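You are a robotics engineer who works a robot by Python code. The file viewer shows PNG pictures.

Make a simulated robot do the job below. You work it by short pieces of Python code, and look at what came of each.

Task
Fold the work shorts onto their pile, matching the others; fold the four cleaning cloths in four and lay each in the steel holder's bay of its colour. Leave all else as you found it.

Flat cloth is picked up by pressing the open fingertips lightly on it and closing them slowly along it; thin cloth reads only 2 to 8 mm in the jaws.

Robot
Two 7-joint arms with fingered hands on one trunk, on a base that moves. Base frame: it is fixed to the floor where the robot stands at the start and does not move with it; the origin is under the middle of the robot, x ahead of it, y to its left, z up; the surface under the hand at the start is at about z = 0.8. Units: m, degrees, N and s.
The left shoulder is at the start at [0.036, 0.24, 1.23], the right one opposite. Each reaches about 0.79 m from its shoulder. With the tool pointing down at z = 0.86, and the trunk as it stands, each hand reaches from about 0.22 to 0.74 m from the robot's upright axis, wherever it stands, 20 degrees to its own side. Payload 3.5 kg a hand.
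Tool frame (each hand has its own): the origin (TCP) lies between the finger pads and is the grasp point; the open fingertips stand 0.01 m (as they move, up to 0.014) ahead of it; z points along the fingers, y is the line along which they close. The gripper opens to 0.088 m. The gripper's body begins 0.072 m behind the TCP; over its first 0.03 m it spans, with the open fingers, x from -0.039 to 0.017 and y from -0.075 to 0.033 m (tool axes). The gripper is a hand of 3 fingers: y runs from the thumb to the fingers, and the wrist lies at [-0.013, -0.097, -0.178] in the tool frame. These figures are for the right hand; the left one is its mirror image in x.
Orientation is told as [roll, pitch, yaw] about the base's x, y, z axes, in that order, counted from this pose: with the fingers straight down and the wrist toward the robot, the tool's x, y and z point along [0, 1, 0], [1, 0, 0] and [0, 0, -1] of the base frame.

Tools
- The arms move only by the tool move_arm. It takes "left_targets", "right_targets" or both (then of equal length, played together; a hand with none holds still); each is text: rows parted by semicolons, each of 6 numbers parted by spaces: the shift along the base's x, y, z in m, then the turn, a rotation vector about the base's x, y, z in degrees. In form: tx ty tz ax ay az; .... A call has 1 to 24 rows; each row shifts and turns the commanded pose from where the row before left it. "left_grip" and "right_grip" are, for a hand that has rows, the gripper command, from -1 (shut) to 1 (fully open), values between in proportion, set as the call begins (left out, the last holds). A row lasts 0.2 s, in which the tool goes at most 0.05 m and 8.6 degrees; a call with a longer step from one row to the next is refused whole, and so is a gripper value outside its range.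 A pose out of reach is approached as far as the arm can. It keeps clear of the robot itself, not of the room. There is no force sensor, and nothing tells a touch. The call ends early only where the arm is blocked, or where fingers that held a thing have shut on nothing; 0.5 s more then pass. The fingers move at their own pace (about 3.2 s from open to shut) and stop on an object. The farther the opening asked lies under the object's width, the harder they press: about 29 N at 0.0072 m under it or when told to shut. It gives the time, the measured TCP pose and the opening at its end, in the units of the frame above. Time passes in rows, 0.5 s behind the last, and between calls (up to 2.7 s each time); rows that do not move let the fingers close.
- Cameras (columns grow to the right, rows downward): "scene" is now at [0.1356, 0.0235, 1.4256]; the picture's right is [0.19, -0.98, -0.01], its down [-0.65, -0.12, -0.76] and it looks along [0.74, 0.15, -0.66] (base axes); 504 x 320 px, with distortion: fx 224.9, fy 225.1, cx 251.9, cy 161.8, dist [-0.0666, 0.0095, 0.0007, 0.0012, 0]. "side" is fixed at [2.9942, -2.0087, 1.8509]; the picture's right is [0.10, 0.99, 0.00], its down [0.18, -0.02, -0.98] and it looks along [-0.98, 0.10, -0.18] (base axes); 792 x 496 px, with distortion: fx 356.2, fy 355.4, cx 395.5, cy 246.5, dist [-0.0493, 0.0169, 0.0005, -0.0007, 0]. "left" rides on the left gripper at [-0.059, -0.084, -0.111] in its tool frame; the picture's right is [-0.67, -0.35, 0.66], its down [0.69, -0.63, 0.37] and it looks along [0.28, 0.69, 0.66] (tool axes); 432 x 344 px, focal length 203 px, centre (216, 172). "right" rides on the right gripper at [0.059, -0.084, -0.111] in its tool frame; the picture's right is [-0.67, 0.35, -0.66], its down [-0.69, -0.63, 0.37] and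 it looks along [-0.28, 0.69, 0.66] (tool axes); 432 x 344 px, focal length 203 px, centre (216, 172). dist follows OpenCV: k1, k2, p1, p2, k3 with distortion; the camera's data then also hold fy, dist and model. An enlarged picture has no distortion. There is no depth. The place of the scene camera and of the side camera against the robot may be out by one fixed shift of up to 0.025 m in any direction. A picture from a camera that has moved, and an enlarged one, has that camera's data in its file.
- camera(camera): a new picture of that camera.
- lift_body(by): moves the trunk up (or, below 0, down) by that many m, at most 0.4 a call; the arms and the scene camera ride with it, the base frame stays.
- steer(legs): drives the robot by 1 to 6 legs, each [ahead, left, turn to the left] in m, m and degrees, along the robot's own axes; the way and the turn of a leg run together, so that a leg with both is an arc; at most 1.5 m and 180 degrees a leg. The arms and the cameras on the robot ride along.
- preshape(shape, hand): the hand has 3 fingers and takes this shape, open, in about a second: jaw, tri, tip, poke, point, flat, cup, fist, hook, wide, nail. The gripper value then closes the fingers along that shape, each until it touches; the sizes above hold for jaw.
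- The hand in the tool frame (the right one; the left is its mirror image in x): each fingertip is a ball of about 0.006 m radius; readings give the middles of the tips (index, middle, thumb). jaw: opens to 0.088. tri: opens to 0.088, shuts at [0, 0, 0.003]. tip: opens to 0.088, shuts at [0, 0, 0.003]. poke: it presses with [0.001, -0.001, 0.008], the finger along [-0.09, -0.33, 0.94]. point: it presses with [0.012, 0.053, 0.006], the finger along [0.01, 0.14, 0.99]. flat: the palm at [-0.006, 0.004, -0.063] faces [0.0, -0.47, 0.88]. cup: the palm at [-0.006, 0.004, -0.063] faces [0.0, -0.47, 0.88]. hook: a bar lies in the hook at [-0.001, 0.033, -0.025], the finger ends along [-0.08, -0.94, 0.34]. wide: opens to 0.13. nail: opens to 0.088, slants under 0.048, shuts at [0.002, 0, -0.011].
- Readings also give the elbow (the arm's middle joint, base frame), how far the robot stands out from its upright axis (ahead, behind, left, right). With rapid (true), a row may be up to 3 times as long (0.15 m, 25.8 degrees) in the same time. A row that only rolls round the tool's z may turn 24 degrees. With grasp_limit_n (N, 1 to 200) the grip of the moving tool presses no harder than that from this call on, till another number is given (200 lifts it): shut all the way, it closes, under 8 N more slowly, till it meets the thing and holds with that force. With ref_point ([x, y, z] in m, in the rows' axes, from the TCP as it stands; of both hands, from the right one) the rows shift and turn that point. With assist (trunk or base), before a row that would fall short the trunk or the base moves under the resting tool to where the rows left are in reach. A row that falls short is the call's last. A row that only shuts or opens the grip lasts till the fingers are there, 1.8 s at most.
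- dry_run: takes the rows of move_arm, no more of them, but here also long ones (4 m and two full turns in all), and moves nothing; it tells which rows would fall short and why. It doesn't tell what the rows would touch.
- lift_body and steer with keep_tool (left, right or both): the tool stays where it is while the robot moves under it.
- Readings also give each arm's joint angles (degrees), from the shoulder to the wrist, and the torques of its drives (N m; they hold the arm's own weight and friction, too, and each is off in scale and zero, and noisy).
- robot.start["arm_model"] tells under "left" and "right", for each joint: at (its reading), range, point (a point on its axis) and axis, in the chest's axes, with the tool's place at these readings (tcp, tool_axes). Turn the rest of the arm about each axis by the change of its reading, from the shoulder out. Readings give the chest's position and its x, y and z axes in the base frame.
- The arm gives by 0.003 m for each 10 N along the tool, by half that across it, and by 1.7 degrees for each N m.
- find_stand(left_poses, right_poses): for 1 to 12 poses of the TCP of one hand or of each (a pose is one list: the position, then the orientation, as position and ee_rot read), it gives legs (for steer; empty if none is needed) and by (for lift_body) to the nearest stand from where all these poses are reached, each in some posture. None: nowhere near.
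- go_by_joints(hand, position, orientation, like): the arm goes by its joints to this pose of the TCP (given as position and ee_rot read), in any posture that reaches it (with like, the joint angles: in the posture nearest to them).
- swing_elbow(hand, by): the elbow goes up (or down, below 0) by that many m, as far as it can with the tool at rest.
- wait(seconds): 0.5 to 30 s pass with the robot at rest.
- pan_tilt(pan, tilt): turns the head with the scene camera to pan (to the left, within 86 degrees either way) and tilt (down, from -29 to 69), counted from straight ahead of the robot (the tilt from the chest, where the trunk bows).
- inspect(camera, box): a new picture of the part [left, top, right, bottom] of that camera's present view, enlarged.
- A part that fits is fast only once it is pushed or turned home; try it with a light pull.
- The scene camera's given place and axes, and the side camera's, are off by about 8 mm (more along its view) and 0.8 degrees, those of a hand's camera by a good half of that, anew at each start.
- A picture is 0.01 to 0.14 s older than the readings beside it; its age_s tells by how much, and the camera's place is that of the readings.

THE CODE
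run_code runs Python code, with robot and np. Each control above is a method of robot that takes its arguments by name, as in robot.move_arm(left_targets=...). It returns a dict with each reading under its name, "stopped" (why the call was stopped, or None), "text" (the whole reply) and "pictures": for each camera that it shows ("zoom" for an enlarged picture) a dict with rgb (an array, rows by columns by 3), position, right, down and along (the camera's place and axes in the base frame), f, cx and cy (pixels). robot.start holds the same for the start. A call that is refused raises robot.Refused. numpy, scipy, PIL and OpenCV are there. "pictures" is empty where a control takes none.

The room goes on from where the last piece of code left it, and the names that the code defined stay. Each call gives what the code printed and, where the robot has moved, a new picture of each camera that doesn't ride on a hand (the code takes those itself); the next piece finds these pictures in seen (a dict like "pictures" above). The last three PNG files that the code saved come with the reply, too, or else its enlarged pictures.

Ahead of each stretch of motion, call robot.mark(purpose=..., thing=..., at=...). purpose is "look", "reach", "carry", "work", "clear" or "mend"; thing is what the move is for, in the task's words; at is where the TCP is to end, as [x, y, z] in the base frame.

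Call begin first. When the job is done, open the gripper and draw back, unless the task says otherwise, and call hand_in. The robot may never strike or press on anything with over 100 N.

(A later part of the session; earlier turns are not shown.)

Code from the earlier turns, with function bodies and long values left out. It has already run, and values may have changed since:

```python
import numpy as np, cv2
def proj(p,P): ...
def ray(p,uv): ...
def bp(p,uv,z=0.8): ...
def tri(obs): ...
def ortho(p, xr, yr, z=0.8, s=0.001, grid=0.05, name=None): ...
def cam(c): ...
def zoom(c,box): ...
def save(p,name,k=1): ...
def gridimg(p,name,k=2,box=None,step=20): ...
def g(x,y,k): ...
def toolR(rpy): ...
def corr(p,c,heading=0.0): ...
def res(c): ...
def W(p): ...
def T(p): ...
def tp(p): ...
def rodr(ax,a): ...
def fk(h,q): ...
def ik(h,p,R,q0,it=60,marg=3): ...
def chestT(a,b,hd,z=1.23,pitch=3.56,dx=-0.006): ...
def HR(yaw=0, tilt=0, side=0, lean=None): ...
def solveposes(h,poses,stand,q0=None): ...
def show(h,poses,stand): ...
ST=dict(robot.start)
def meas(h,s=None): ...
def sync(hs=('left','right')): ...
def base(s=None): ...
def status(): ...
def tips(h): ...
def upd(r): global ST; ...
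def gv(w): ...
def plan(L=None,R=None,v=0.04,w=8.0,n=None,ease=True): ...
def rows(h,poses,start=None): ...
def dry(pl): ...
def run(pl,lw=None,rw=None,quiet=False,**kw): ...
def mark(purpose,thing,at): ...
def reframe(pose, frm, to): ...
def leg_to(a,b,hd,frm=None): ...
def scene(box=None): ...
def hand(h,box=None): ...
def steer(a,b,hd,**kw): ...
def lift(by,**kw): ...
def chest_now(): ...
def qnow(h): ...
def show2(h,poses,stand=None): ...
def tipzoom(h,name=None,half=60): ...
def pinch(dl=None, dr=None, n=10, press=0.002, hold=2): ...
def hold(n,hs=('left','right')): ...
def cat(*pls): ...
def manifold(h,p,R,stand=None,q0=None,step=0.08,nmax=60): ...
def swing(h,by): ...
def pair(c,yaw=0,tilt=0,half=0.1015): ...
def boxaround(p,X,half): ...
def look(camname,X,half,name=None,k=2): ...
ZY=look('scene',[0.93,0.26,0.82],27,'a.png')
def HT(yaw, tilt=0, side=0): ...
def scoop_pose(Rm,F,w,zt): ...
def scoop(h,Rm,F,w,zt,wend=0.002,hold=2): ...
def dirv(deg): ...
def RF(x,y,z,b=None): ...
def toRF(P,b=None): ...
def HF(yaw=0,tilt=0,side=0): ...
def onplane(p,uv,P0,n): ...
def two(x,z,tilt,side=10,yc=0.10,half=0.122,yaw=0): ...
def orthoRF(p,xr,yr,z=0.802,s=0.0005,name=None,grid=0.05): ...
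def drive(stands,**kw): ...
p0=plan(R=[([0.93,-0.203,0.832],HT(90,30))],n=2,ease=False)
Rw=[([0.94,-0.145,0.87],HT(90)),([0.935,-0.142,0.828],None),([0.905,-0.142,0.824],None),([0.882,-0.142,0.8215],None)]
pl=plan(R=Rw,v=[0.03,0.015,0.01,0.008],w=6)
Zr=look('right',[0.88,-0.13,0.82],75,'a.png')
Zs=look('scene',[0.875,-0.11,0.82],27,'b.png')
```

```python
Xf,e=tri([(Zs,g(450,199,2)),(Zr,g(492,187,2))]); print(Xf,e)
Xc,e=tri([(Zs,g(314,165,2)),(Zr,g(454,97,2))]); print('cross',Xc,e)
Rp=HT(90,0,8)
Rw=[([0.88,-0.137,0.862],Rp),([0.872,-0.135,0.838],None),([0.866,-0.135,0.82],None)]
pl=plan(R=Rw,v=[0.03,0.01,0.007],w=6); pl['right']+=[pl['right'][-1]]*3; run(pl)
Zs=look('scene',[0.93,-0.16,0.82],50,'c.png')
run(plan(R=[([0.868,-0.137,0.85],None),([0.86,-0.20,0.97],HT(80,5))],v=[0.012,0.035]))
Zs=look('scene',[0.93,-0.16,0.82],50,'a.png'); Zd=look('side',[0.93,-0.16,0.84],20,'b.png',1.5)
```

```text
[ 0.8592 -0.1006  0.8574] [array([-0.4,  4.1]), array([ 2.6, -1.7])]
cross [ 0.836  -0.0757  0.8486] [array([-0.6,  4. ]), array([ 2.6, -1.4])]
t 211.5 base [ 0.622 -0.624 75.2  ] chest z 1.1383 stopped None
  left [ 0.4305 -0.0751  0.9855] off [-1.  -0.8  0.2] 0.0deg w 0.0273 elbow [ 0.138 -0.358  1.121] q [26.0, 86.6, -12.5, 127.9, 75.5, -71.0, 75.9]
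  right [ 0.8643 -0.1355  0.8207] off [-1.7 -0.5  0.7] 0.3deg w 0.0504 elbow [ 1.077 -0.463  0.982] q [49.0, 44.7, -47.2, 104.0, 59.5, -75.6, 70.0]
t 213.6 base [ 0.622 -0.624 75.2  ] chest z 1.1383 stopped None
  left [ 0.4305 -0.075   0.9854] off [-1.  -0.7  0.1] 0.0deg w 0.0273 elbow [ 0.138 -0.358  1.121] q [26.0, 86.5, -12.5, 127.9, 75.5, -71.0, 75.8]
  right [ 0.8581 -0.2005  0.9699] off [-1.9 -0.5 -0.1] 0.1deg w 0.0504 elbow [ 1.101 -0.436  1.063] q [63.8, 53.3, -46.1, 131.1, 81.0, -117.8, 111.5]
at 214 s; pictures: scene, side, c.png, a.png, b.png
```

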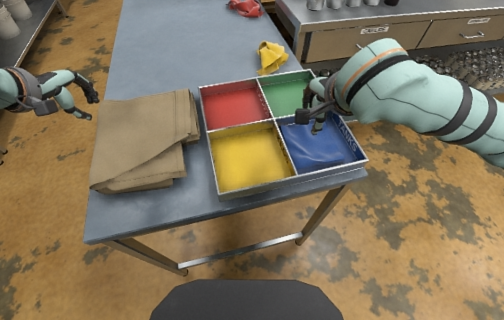

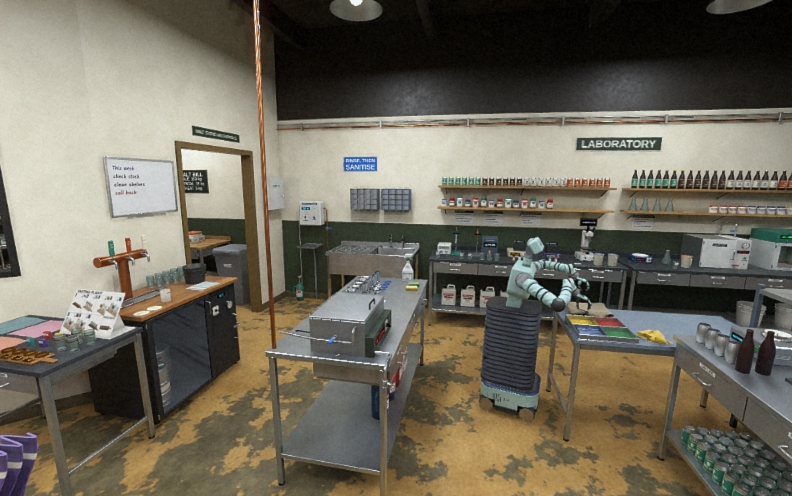

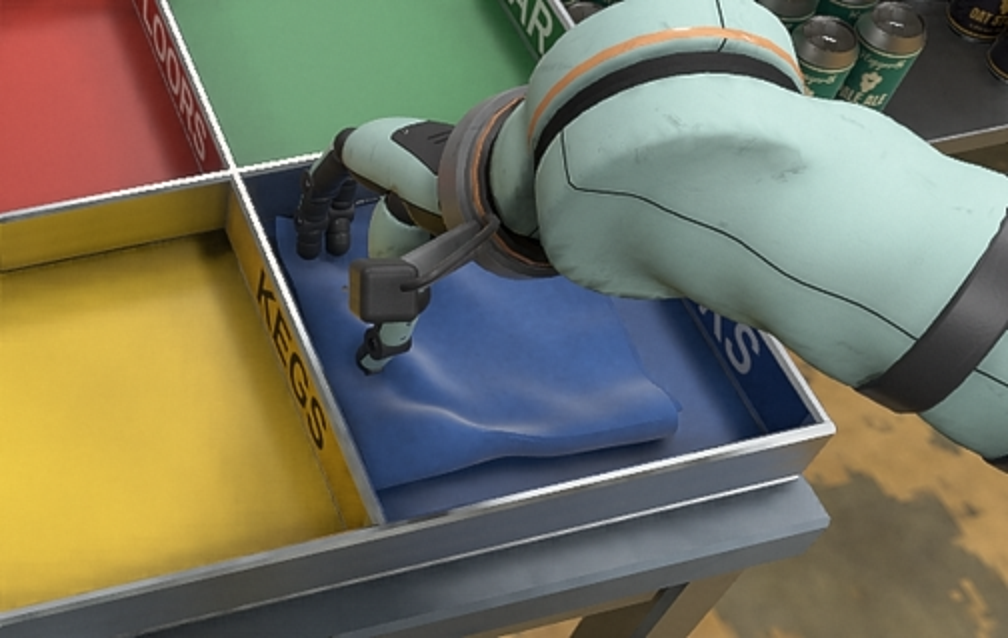

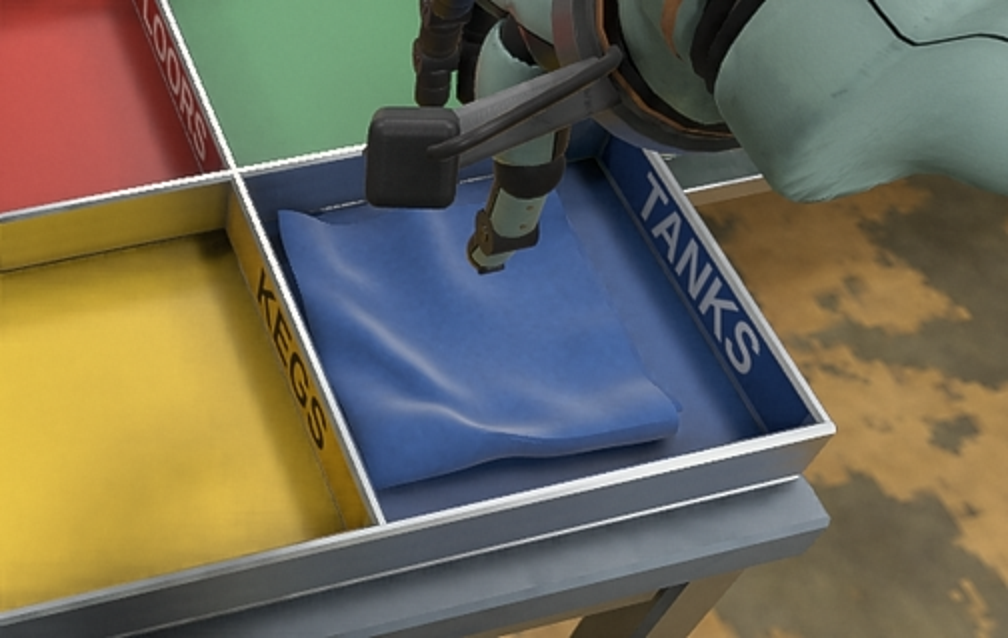

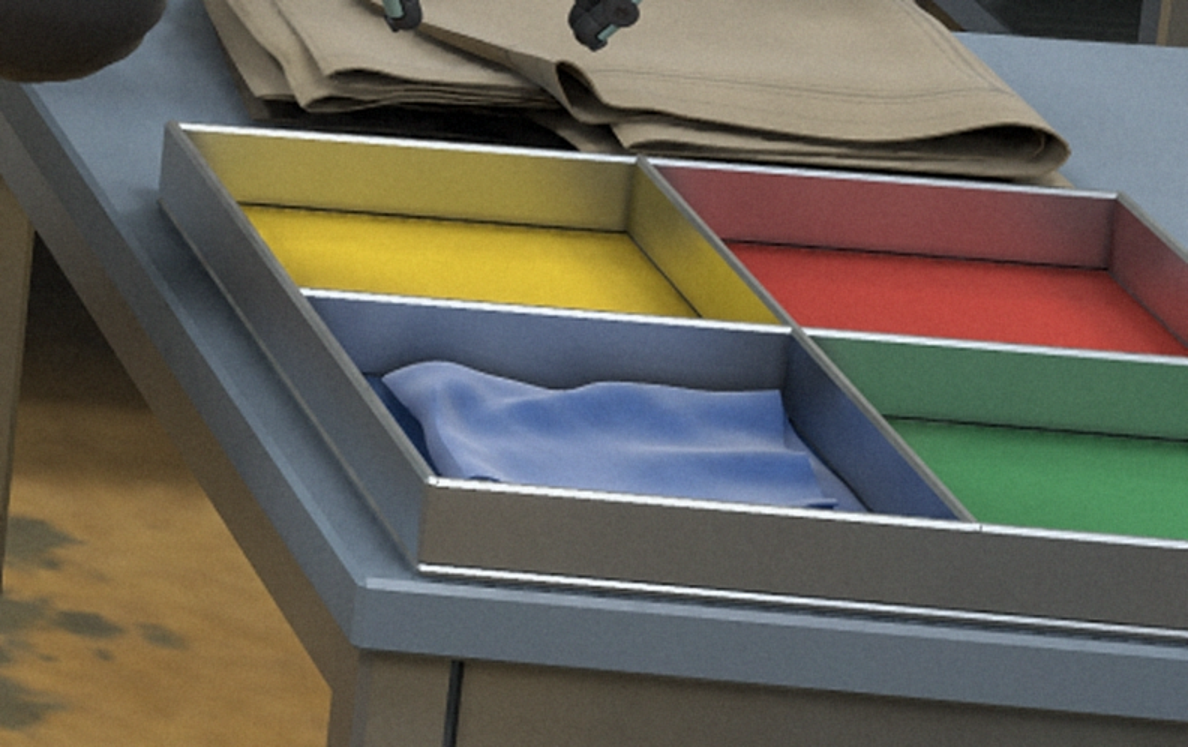

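```python
ZYe=look('scene',[0.93,0.26,0.82],27,'a.png'); ZRe=look('scene',[0.93,0.70,0.82],27,'b.png'); ZYr=look('right',[0.93,0.26,0.82],30,'c.png')
```

```text
at 214 s; pictures: a.png, b.png, c.png
```

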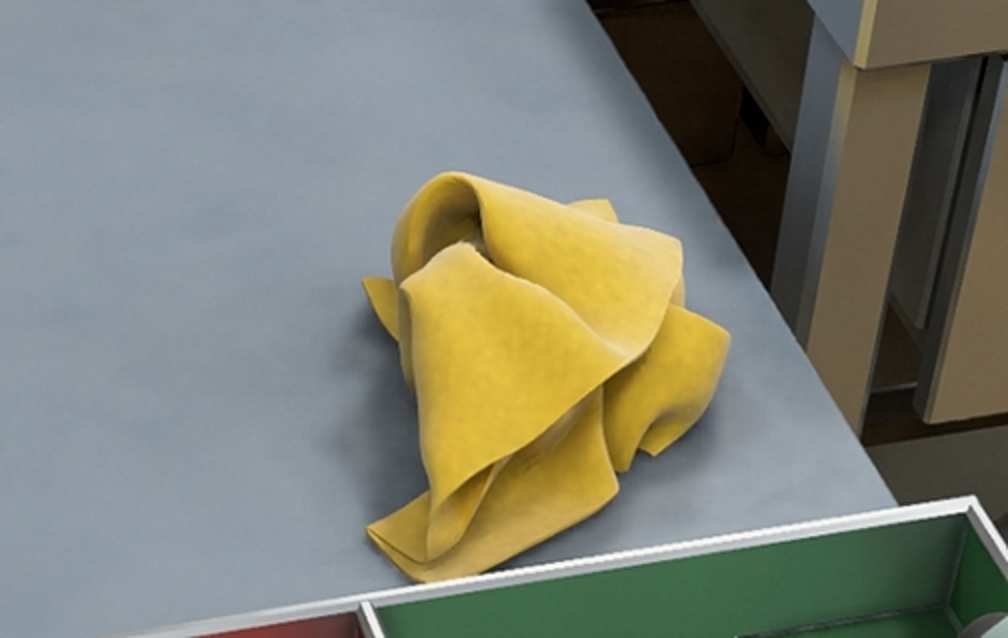

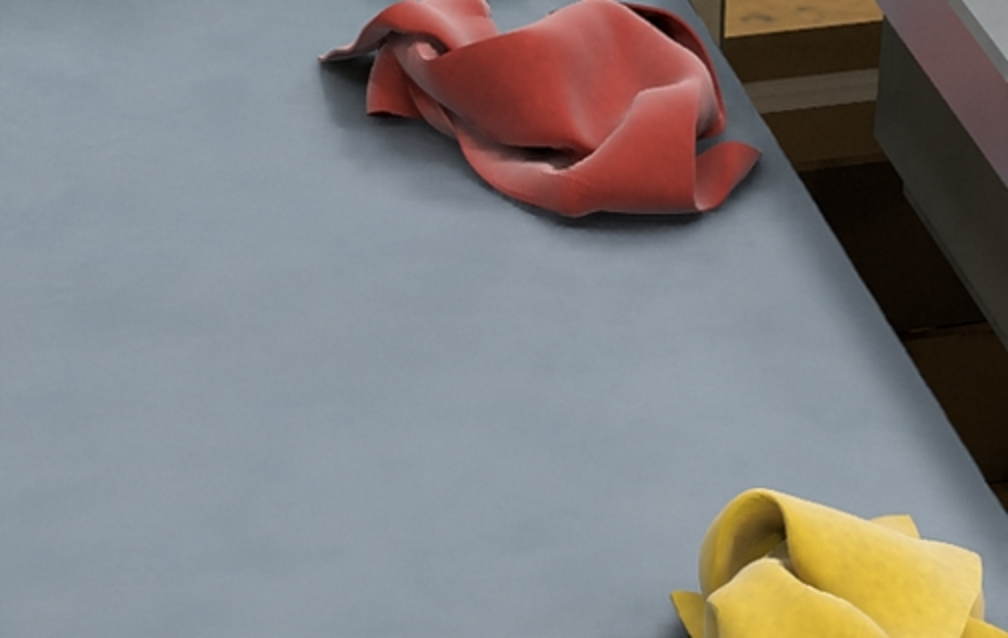

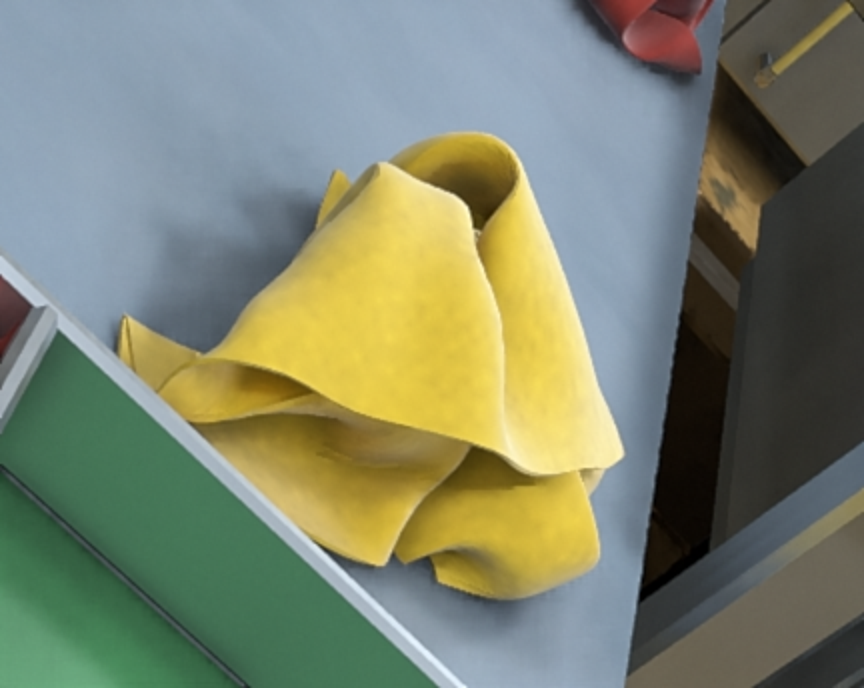

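```python
mark('reach','yellow cleaning cloth',[0.885,0.17,0.81])
drive([(0.25,-0.72,50),(-0.05,-0.42,20),(0.092,0.42,20)])
Zs=look('scene',[0.89,0.19,0.82],27,'a.png'); Zr=look('right',[0.89,0.19,0.82],40,'b.png')
```

```text
t 222.5 base [ 0.07   0.426 22.1  ] chest z 1.1384 stopped None
  left [0.397  0.9044 0.9864] off [0. 0. 0.] 0.0deg w 0.0273 elbow [-0.004  0.972  1.121] q [26.0, 86.6, -12.4, 128.0, 75.5, -71.0, 75.9]
  right [0.5516 0.4864 0.9704] off [0. 0. 0.] 0.0deg w 0.0504 elbow [0.508 0.152 1.063] q [63.8, 53.4, -46.0, 131.2, 81.0, -117.8, 111.4]
at 222 s; pictures: scene, side, a.png, b.png
```

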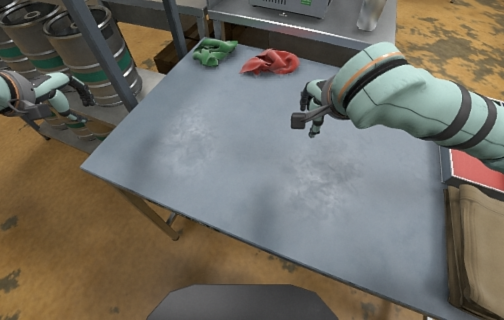

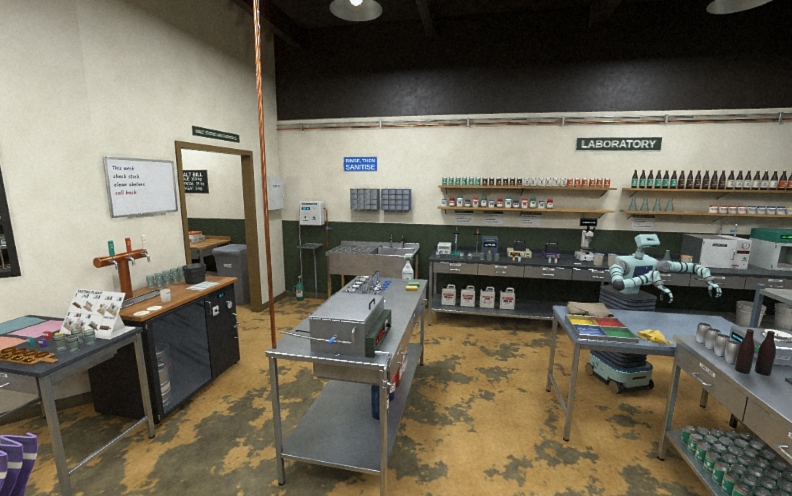

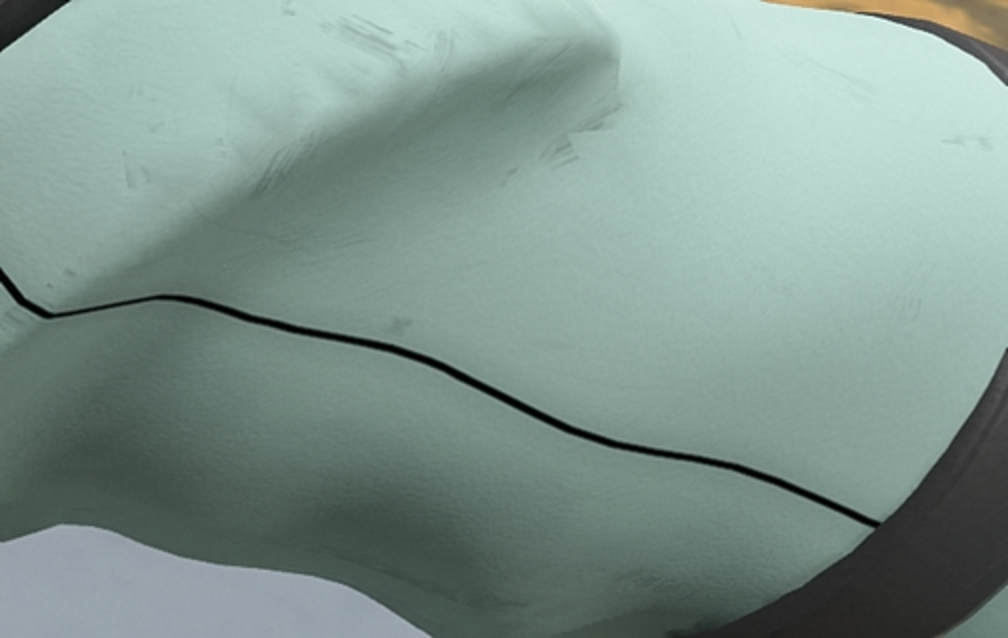

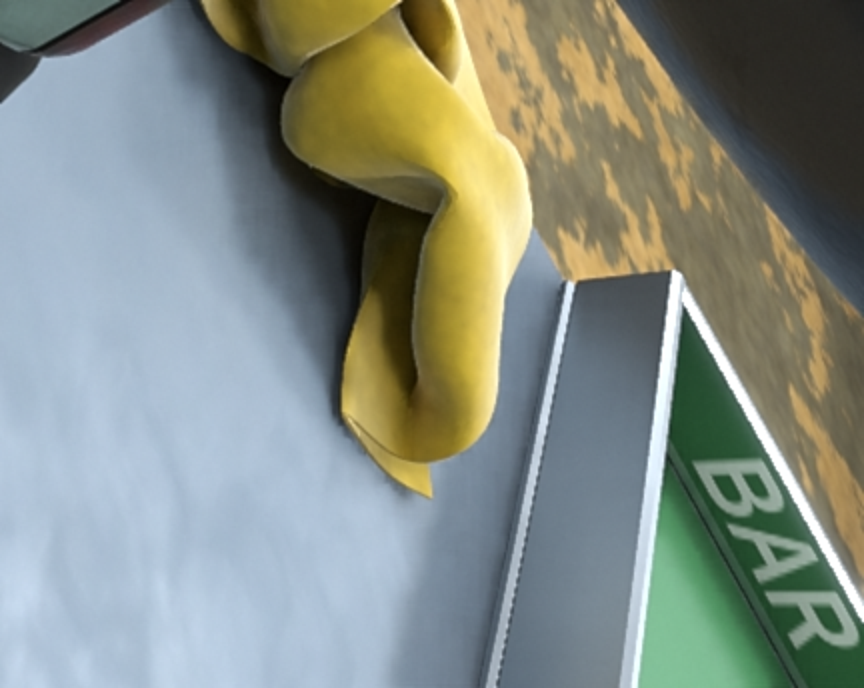

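```python
print('Y1',tri([(ZY,g(836,490,2)),(Zr,g(432,497,2))]), bp(Zr,g(432,497,2),0.803))
print('fold',tri([(ZY,g(730,527,2)),(Zr,g(342,413,2)),(ZYe,g(367,530,2)),(ZYr,g(125,315,2))]))
print('edge far',tri([(ZYe,g(618,490,2)),(ZYr,g(386,566,2))]))
print('Y3',tri([(ZYe,g(682,240,2)),(ZYr,g(623,457,2))]))
print('loop',tri([(ZY,g(806,462,2)),(ZYe,g(430,520,2))]))
ortho(ZYe,(0.82,1.03),(0.12,0.36),z=0.803,s=0.0003,grid=0.02,name='a.png')
ortho(ZY,(0.82,1.03),(0.12,0.36),z=0.803,s=0.0003,grid=0.02,name='b.png')
for R_ in (HT(25),HT(25,5),HT(60),HT(75,0,-20),HT(90,0,-25)): show2('right',[([0.885,0.168,0.81],R_)])
```

```text
Y1 (array([0.8731, 0.1558, 0.8019]), [array([-2.1, -4.2]), array([-2.5,  5.4])]) [0.8764 0.1564 0.803 ]
fold (array([0.8597, 0.1938, 0.8015]), [array([-2.8, -8.2]), array([1.2, 0.5]), array([-5.5,  5.6]), array([-2.8,  2.1])])
edge far (array([0.9472, 0.2007, 0.7994]), [array([-2. ,  1.1]), array([2.8, 1.2])])
Y3 (array([0.9983, 0.2965, 0.8202]), [array([-2.9,  1.1]), array([3.3, 2. ])])
loop (array([0.8725, 0.1695, 0.8184]), [array([-2., -8.]), array([-5.6,  7.6])])
   right [0.885 0.168 0.81 ] err 0.022 [ 61.  51. -33.  22. 100. -55. -21.] elbow [0.5  0.15 1.05] wrist [0.78 0.13 0.98]
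   right [0.885 0.168 0.81 ] err 0.009 [ 67.  46. -29.   5. 106. -51. -40.] elbow [0.52 0.19 1.07] wrist [0.78 0.12 0.98]
   right [0.885 0.168 0.81 ] err 0.063 [ 59.  55. -37.  27. 124. -70. -53.] elbow [0.5  0.13 1.05] wrist [0.78 0.11 0.99]
   right [0.885 0.168 0.81 ] err 0.041 [ 59.  52. -29.  22. 120. -69. -81.] elbow [0.5  0.14 1.05] wrist [0.78 0.11 0.98]
   right [0.885 0.168 0.81 ] err 0.056 [  66.   48.  -29.    5.  129.  -81. -103.] elbow [0.52 0.18 1.06] wrist [0.78 0.1  0.98]
at 222 s; pictures: a.png, b.png
```

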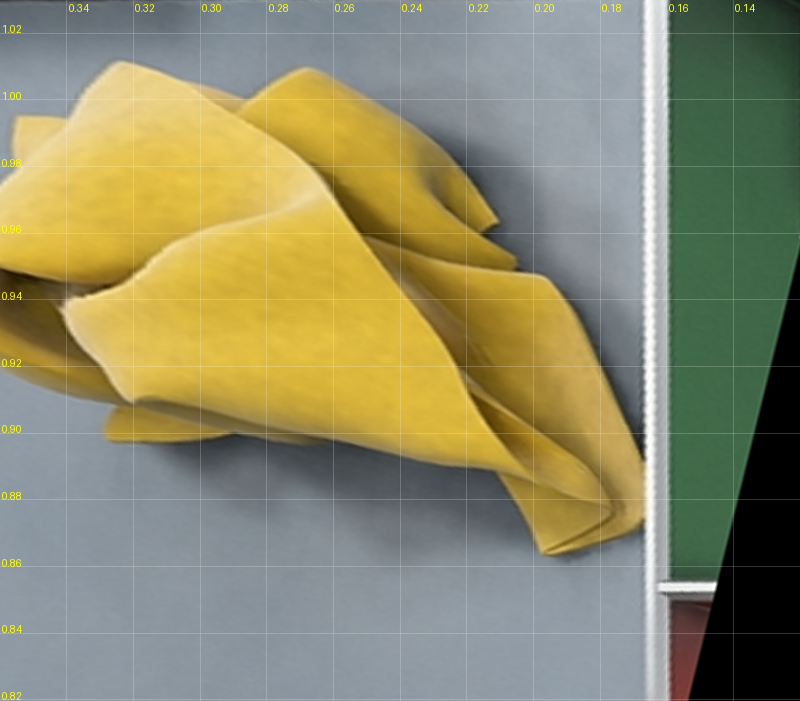

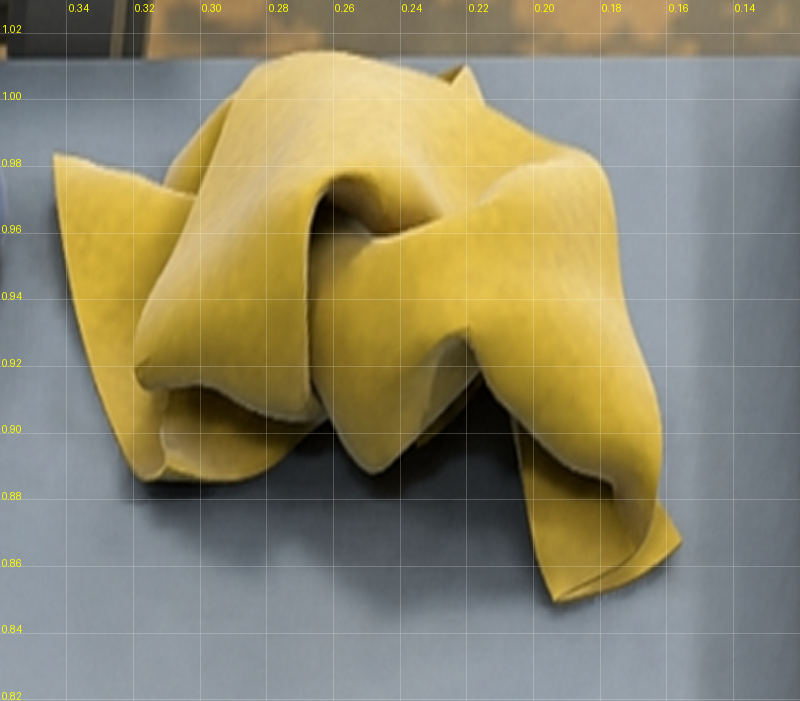

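```python
steer(0.098,0.41,22)
yw=22; w_=0.028; C=np.array([0.875,0.156,0.81])
pc=C+dirv(yw)*(0.003+w_/2+0.006)+dirv(yw+90)*0.001
Rw=[([0.76,0.28,0.93],HT(yw,6)),(pc+[-0.008,-0.003,0.04],HT(yw,2))]
Lw=[(RF(0.49,0.30,0.98),HF(0,5,-25)),(RF(0.50,0.27,0.98),HF(0,0,-50))]
show2('right',Rw+[(pc,HT(yw,2))])
pl=plan(R=Rw,v=[0.04,0.03]); dry(pl); run(pl,rw=w_)
Zr=tipzoom('right','a.png',80)
```

```text
t 223.9 base [ 0.097  0.41  22.1  ] chest z 1.1383 stopped None
  left [0.4276 0.8892 0.9855] off [0. 0. 0.] 0.0deg w 0.0273 elbow [0.024 0.957 1.121] q [26.0, 86.6, -12.4, 127.9, 75.5, -71.0, 75.9]
  right [0.5817 0.471  0.9697] off [0. 0. 0.] 0.0deg w 0.0504 elbow [0.536 0.136 1.063] q [63.8, 53.4, -46.0, 131.2, 81.0, -117.8, 111.5]
   right [0.76 0.28 0.93] err 0.000 [ 39.  74. -26. 104.  74. -71.  57.] elbow [0.47 0.01 1.07] wrist [0.66 0.23 1.1 ]
   right [0.888  0.1625 0.85  ] err 0.000 [ 52.  59. -27.  46.  90. -58.   1.] elbow [0.51 0.08 1.05] wrist [0.8  0.11 1.02]
   right [0.896  0.1655 0.81  ] err 0.000 [ 55.  53. -27.  33.  90. -53. -10.] elbow [0.52 0.12 1.04] wrist [0.81 0.12 0.98]
14 rows; dry: every row is in reach
right fingertips at the last pose, as now bent (base frame): [[0.926, -0.104, 0.849], [0.927, -0.118, 0.849], [0.863, -0.114, 0.848]]
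t 227.8 base [ 0.097  0.41  22.1  ] chest z 1.139 stopped None
  left [0.4265 0.8892 0.9858] off [-1.  -0.   0.3] 0.1deg w 0.0273 elbow [0.024 0.957 1.121] q [25.9, 86.5, -12.5, 127.9, 75.3, -71.0, 75.8]
  right [0.8867 0.1624 0.8511] off [-1.2 -0.2  1.1] 0.2deg w 0.0252 elbow [0.508 0.082 1.045] q [50.8, 58.9, -24.6, 47.3, 88.1, -59.3, 1.6]
at 228 s; pictures: scene, side, a.png
```

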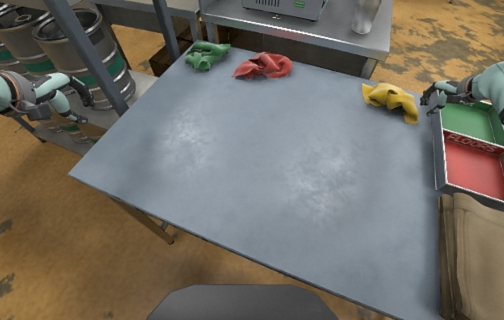

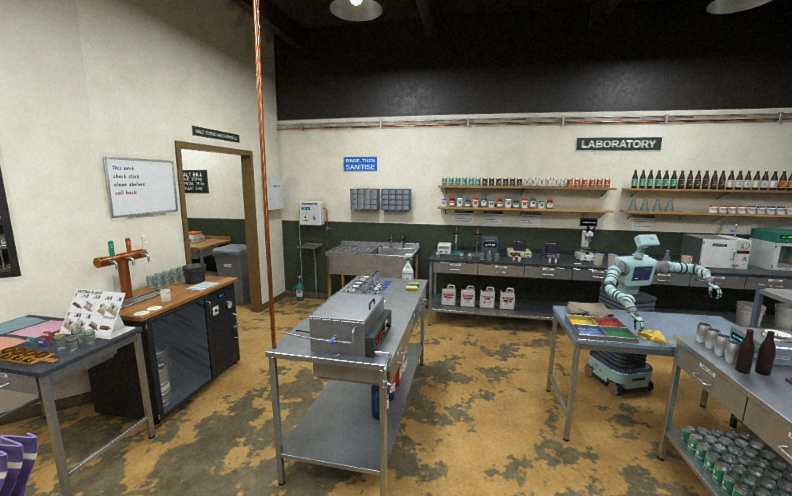

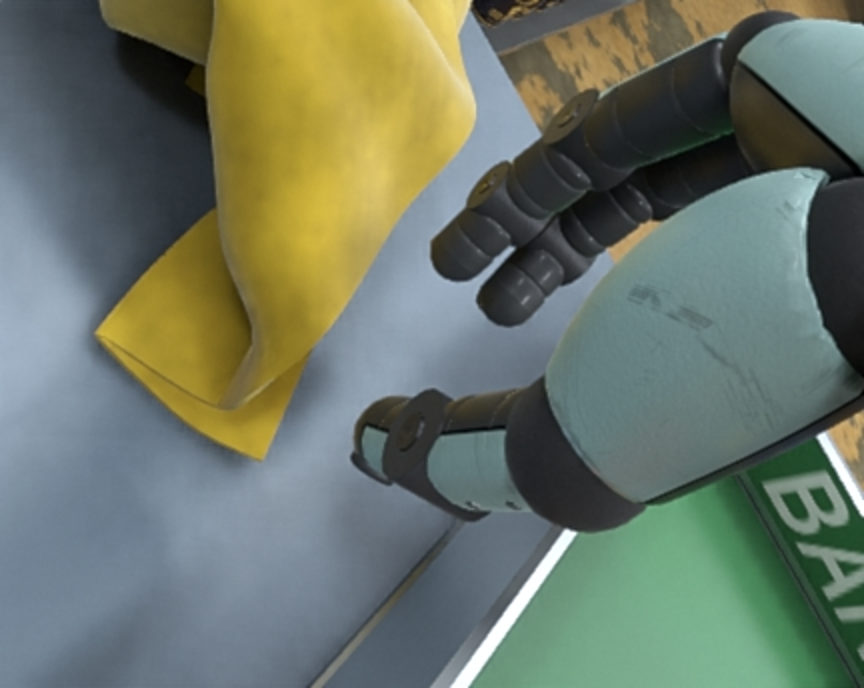

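```python
C=bp(Zr,g(263,460,2),0.8025); E=bp(Zr,g(311,350,2),0.8025); print(C,E,np.degrees(np.arctan2(*(E-C)[1::-1])),(proj(Zr,tips('right'))+.5)*2)
print('loop',tri([(Zr,g(230,408,2)),(ZYe,g(428,562,2))]))
yw=26
pc=C+dirv(yw)*(0.002+0.0125+0.006)+dirv(yw+90)*0.004; pc[2]=0.8095; print(pc)
run(plan(R=[(pc+dirv(yw+90)*-0.004+[0,0,0.016],HT(yw,1)),(pc,HT(yw,0))],v=[0.013,0.008])); print(tips('right'))
Zr=tipzoom('right','a.png',70); look('scene',[0.89,0.19,0.82],27,'b.png')
```

```text
[0.8774 0.1562 0.8025] [0.9006 0.1689 0.8025] 28.75425815129852 [[444.8919 250.923 ]
 [497.5951 299.1427]
 [377.6071 450.5554]]
loop (array([0.8748, 0.169 , 0.8081]), [array([ 2.5, -1.9]), array([-1.4,  1.2])])
[0.8941 0.1687 0.8095]
t 229.4 base [ 0.097  0.41  22.1  ] chest z 1.1391 stopped None
  left [0.4262 0.8893 0.9858] off [-1.4  0.1  0.3] 0.1deg w 0.0273 elbow [0.024 0.957 1.121] q [25.9, 86.5, -12.5, 127.9, 75.3, -71.0, 75.9]
  right [0.8937 0.1688 0.8109] off [-0.4  0.   1.4] 0.5deg w 0.0254 elbow [0.526 0.13  1.043] q [57.7, 50.6, -23.0, 27.7, 91.1, -57.9, -17.6]
[[0.9092 0.1823 0.8081]
 [0.916  0.1695 0.8084]
 [0.876  0.1593 0.8077]]
at 229 s; pictures: scene, side, a.png, b.png
```

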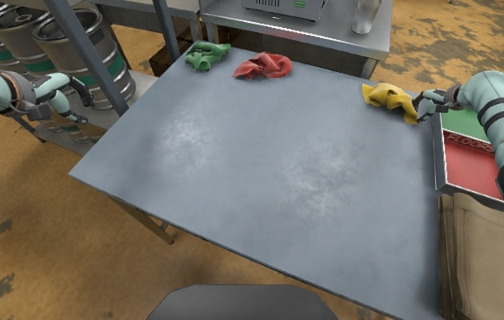

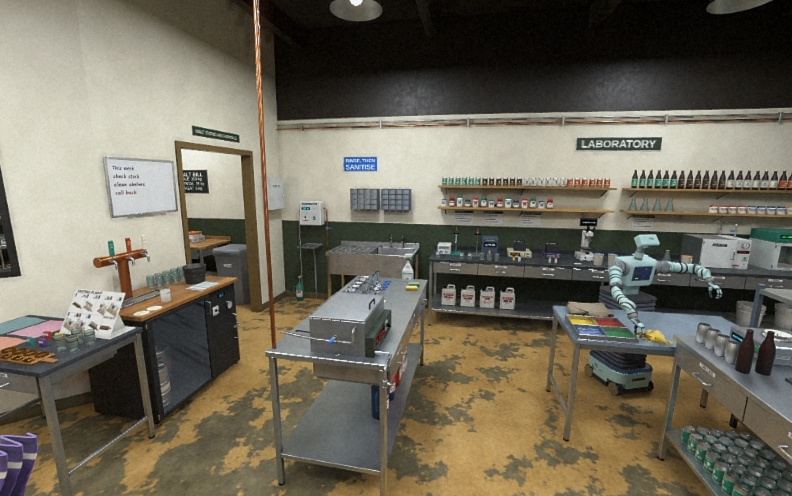

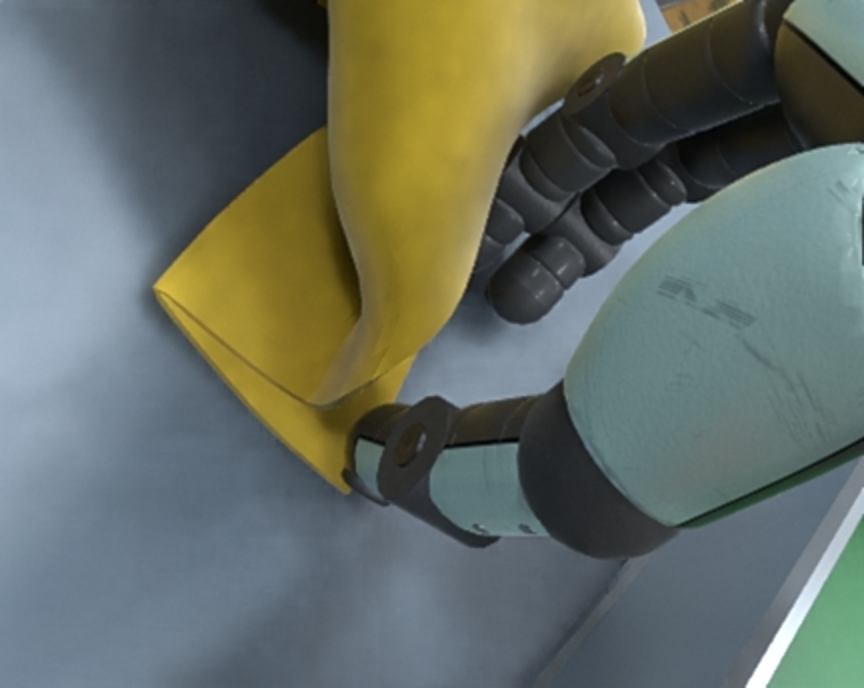

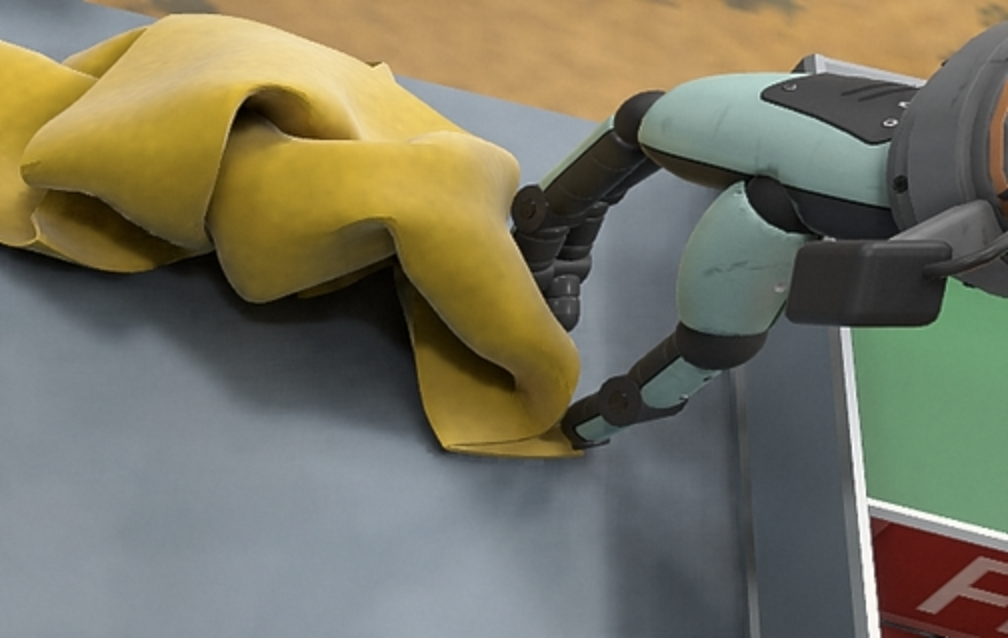

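```python
pinch(dr=[0,0,0],n=5,press=0.0007)
tipzoom('right','c.png',70)
mark('work','yellow cleaning cloth',RF(0.54,-0.10,1.2))
run(plan(R=[(pc+[-0.003,0,0.025],None),([0.85,0.20,0.90],HT(yw,5))],v=[0.01,0.025])); print(ST['right_fingertips'])
Zr=tipzoom('right','a.png',90); look('scene',[0.88,0.2,0.86],35,'b.png')
```

```text
t 232.9 base [ 0.097  0.41  22.1  ] chest z 1.139 stopped None
  left [0.4263 0.8894 0.9857] off [-1.3  0.2  0.2] 0.1deg w 0.0273 elbow [0.024 0.957 1.121] q [25.9, 86.4, -12.5, 127.9, 75.3, -71.0, 75.8]
  right [0.8933 0.1691 0.8108] off [-0.8  0.4  2. ] 0.5deg w 0.0 elbow [0.526 0.129 1.042] q [57.5, 50.7, -23.0, 28.0, 91.0, -57.9, -17.3]
t 234.9 base [ 0.097  0.41  22.1  ] chest z 1.139 stopped None
  left [0.4269 0.8892 0.9858] off [-0.7 -0.   0.3] 0.1deg w 0.0273 elbow [0.024 0.957 1.121] q [26.0, 86.4, -12.6, 127.8, 75.3, -71.0, 75.8]
  right [0.8485 0.2004 0.9007] off [-1.5  0.4  0.7] 0.2deg w 0.0 elbow [0.482 0.038 1.055] q [42.7, 66.8, -22.0, 72.0, 86.8, -62.2, 17.1]
[[0.0057, 0.003, 0.0029], [-0.0093, -0.0043, 0.0014], [-0.0001, -0.004, 0.0028]]
at 236 s; pictures: scene, side, c.png, a.png, b.png
```

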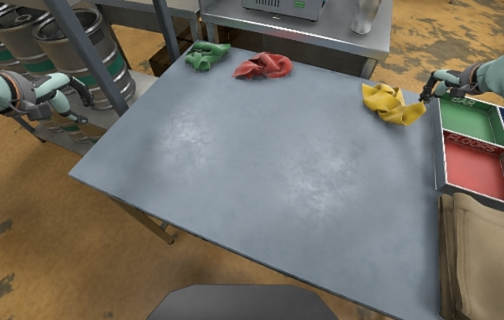

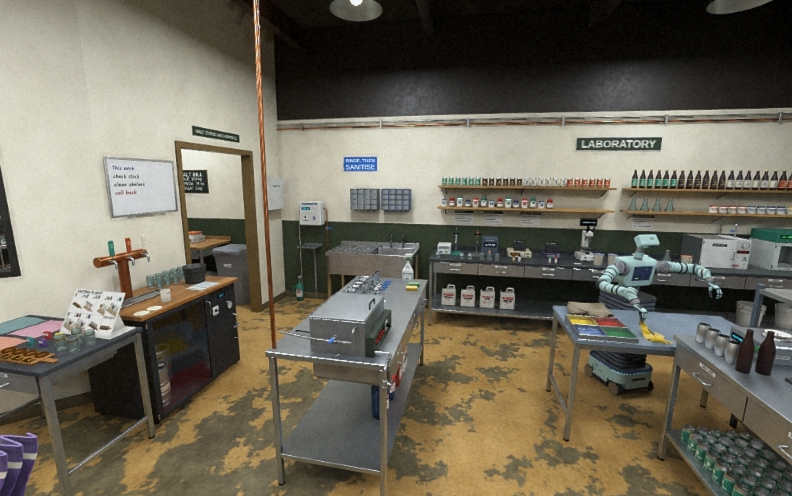

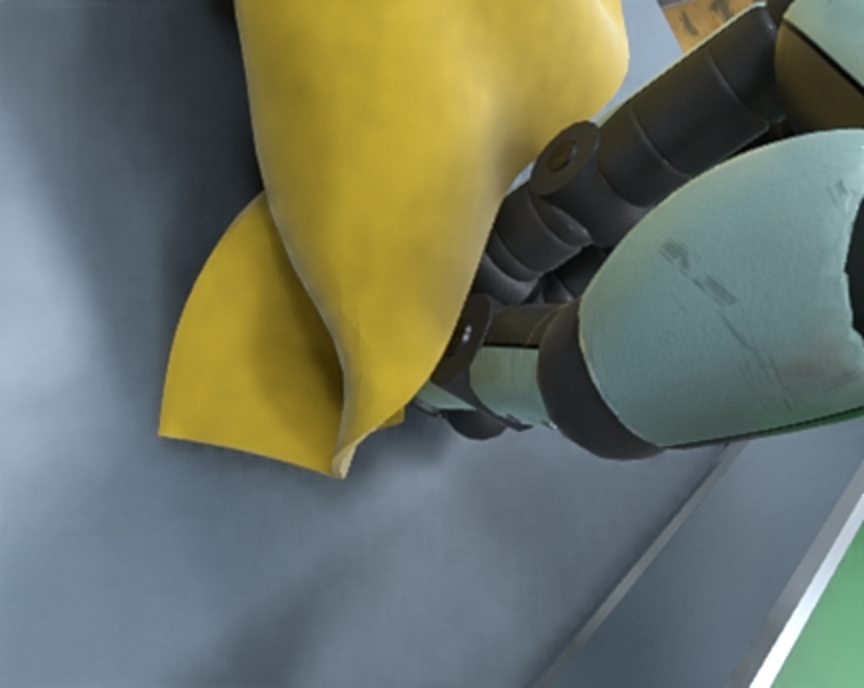

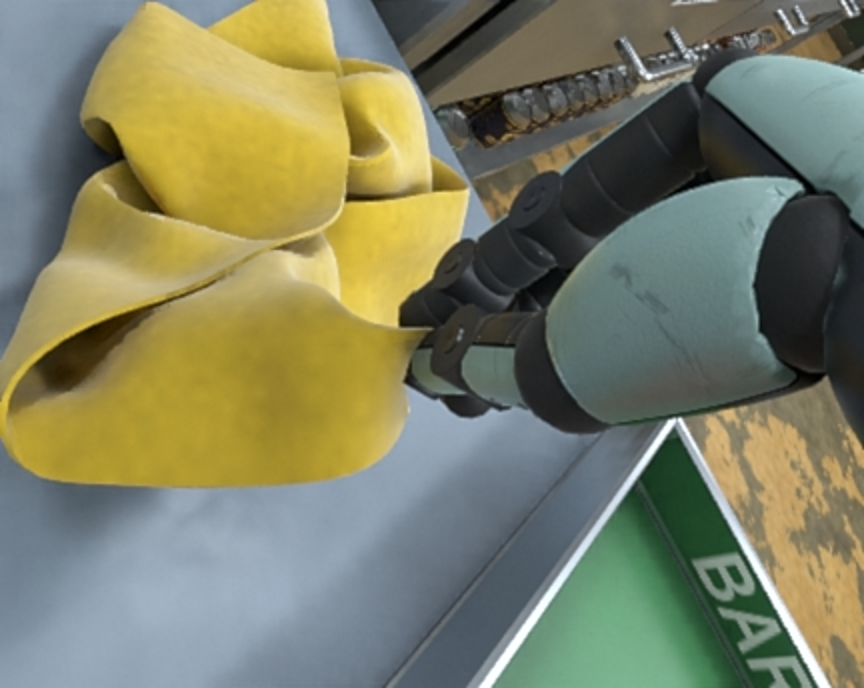

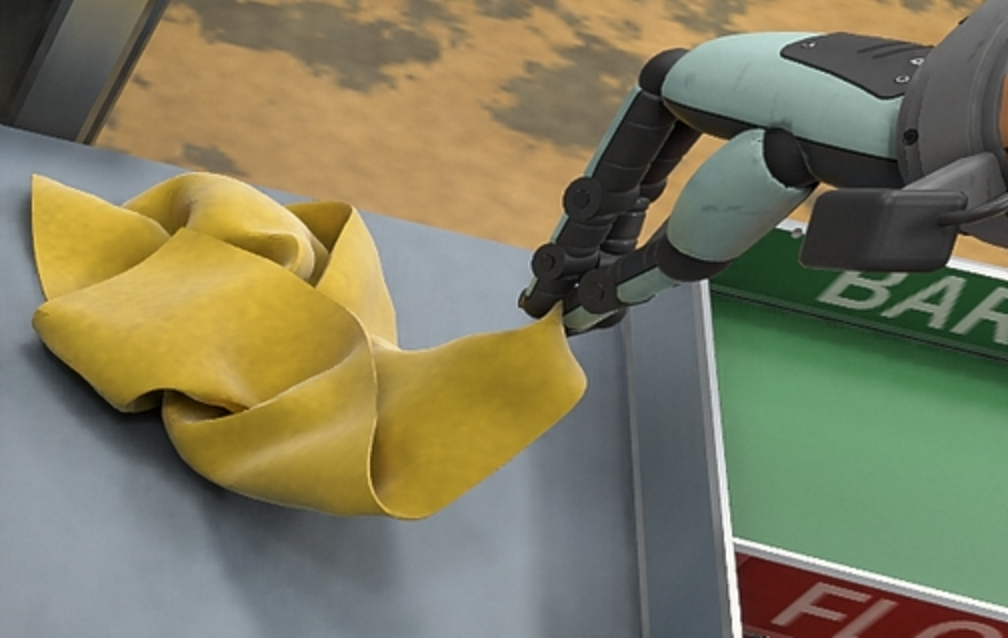

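```python
Rw=[([0.78,0.30,1.06],HT(24,15)),(RF(0.54,-0.08,1.20),HF(0,30,10))]
Lw=[(RF(0.50,0.26,0.98),HF(0,5,-30)),(RF(0.52,0.17,0.975),HF(0,0,-58))]
show2('left',Lw); show2('right',Rw)
pl=plan(L=Lw,R=Rw,v=0.026); dry(pl); run(pl,lw=0.04)
upd(robot.wait(seconds=1.0))
Zs=look('scene',RF(0.54,-0.08,1.0),90,'a.png'); Zd=look('side',RF(0.54,-0.08,1.0),32,'b.png',1.5); Zl=hand('left'); save(Zl,'c.png',2)
```

```text
left [0.4622 0.8389 0.98  ] err 0.000 [ 27.  77. -13. 120.  87. -59.  70.] elbow [0.05 0.95 1.07] wrist [0.32 0.89 1.12]
   left [0.5146 0.763  0.975 ] err 0.000 [ 30.  59. -17. 113.  92. -48.  67.] elbow [0.09 0.92 1.  ] wrist [0.37 0.87 1.06]
   right [0.78 0.3  1.06] err 0.000 [ 51.  77. -22. 103.  81. -77.  56.] elbow [0.48 0.02 1.11] wrist [0.66 0.23 1.21]
   right [0.6272 0.5389 1.2   ] err 0.000 [  90.   51.  -41.  119.   79. -117.  114.] elbow [0.56 0.19 1.17] wrist [0.48 0.44 1.3 ]
21 rows; dry: every row is in reach
left fingertips at the last pose, as now bent (base frame): [[0.739, 0.57, 0.978], [0.738, 0.577, 0.966], [0.7, 0.57, 0.974]]
right fingertips at the last pose, as now bent (base frame): [[0.763, 0.333, 1.2], [0.756, 0.317, 1.196], [0.757, 0.327, 1.196]]
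t 240.9 base [ 0.097  0.41  22.1  ] chest z 1.139 stopped None
  left [0.5134 0.7636 0.9752] off [-1.1  0.6  0.2] 0.2deg w 0.0386 elbow [0.087 0.925 0.995] q [29.7, 58.9, -16.5, 113.4, 91.7, -48.9, 68.1]
  right [0.6258 0.5407 1.2007] off [-1.4  1.8  0.7] 0.3deg w 0.0 elbow [0.556 0.192 1.183] q [91.2, 52.0, -42.2, 119.7, 79.9, -116.3, 115.6]
at 246 s; pictures: scene, side, a.png, b.png, c.png
```

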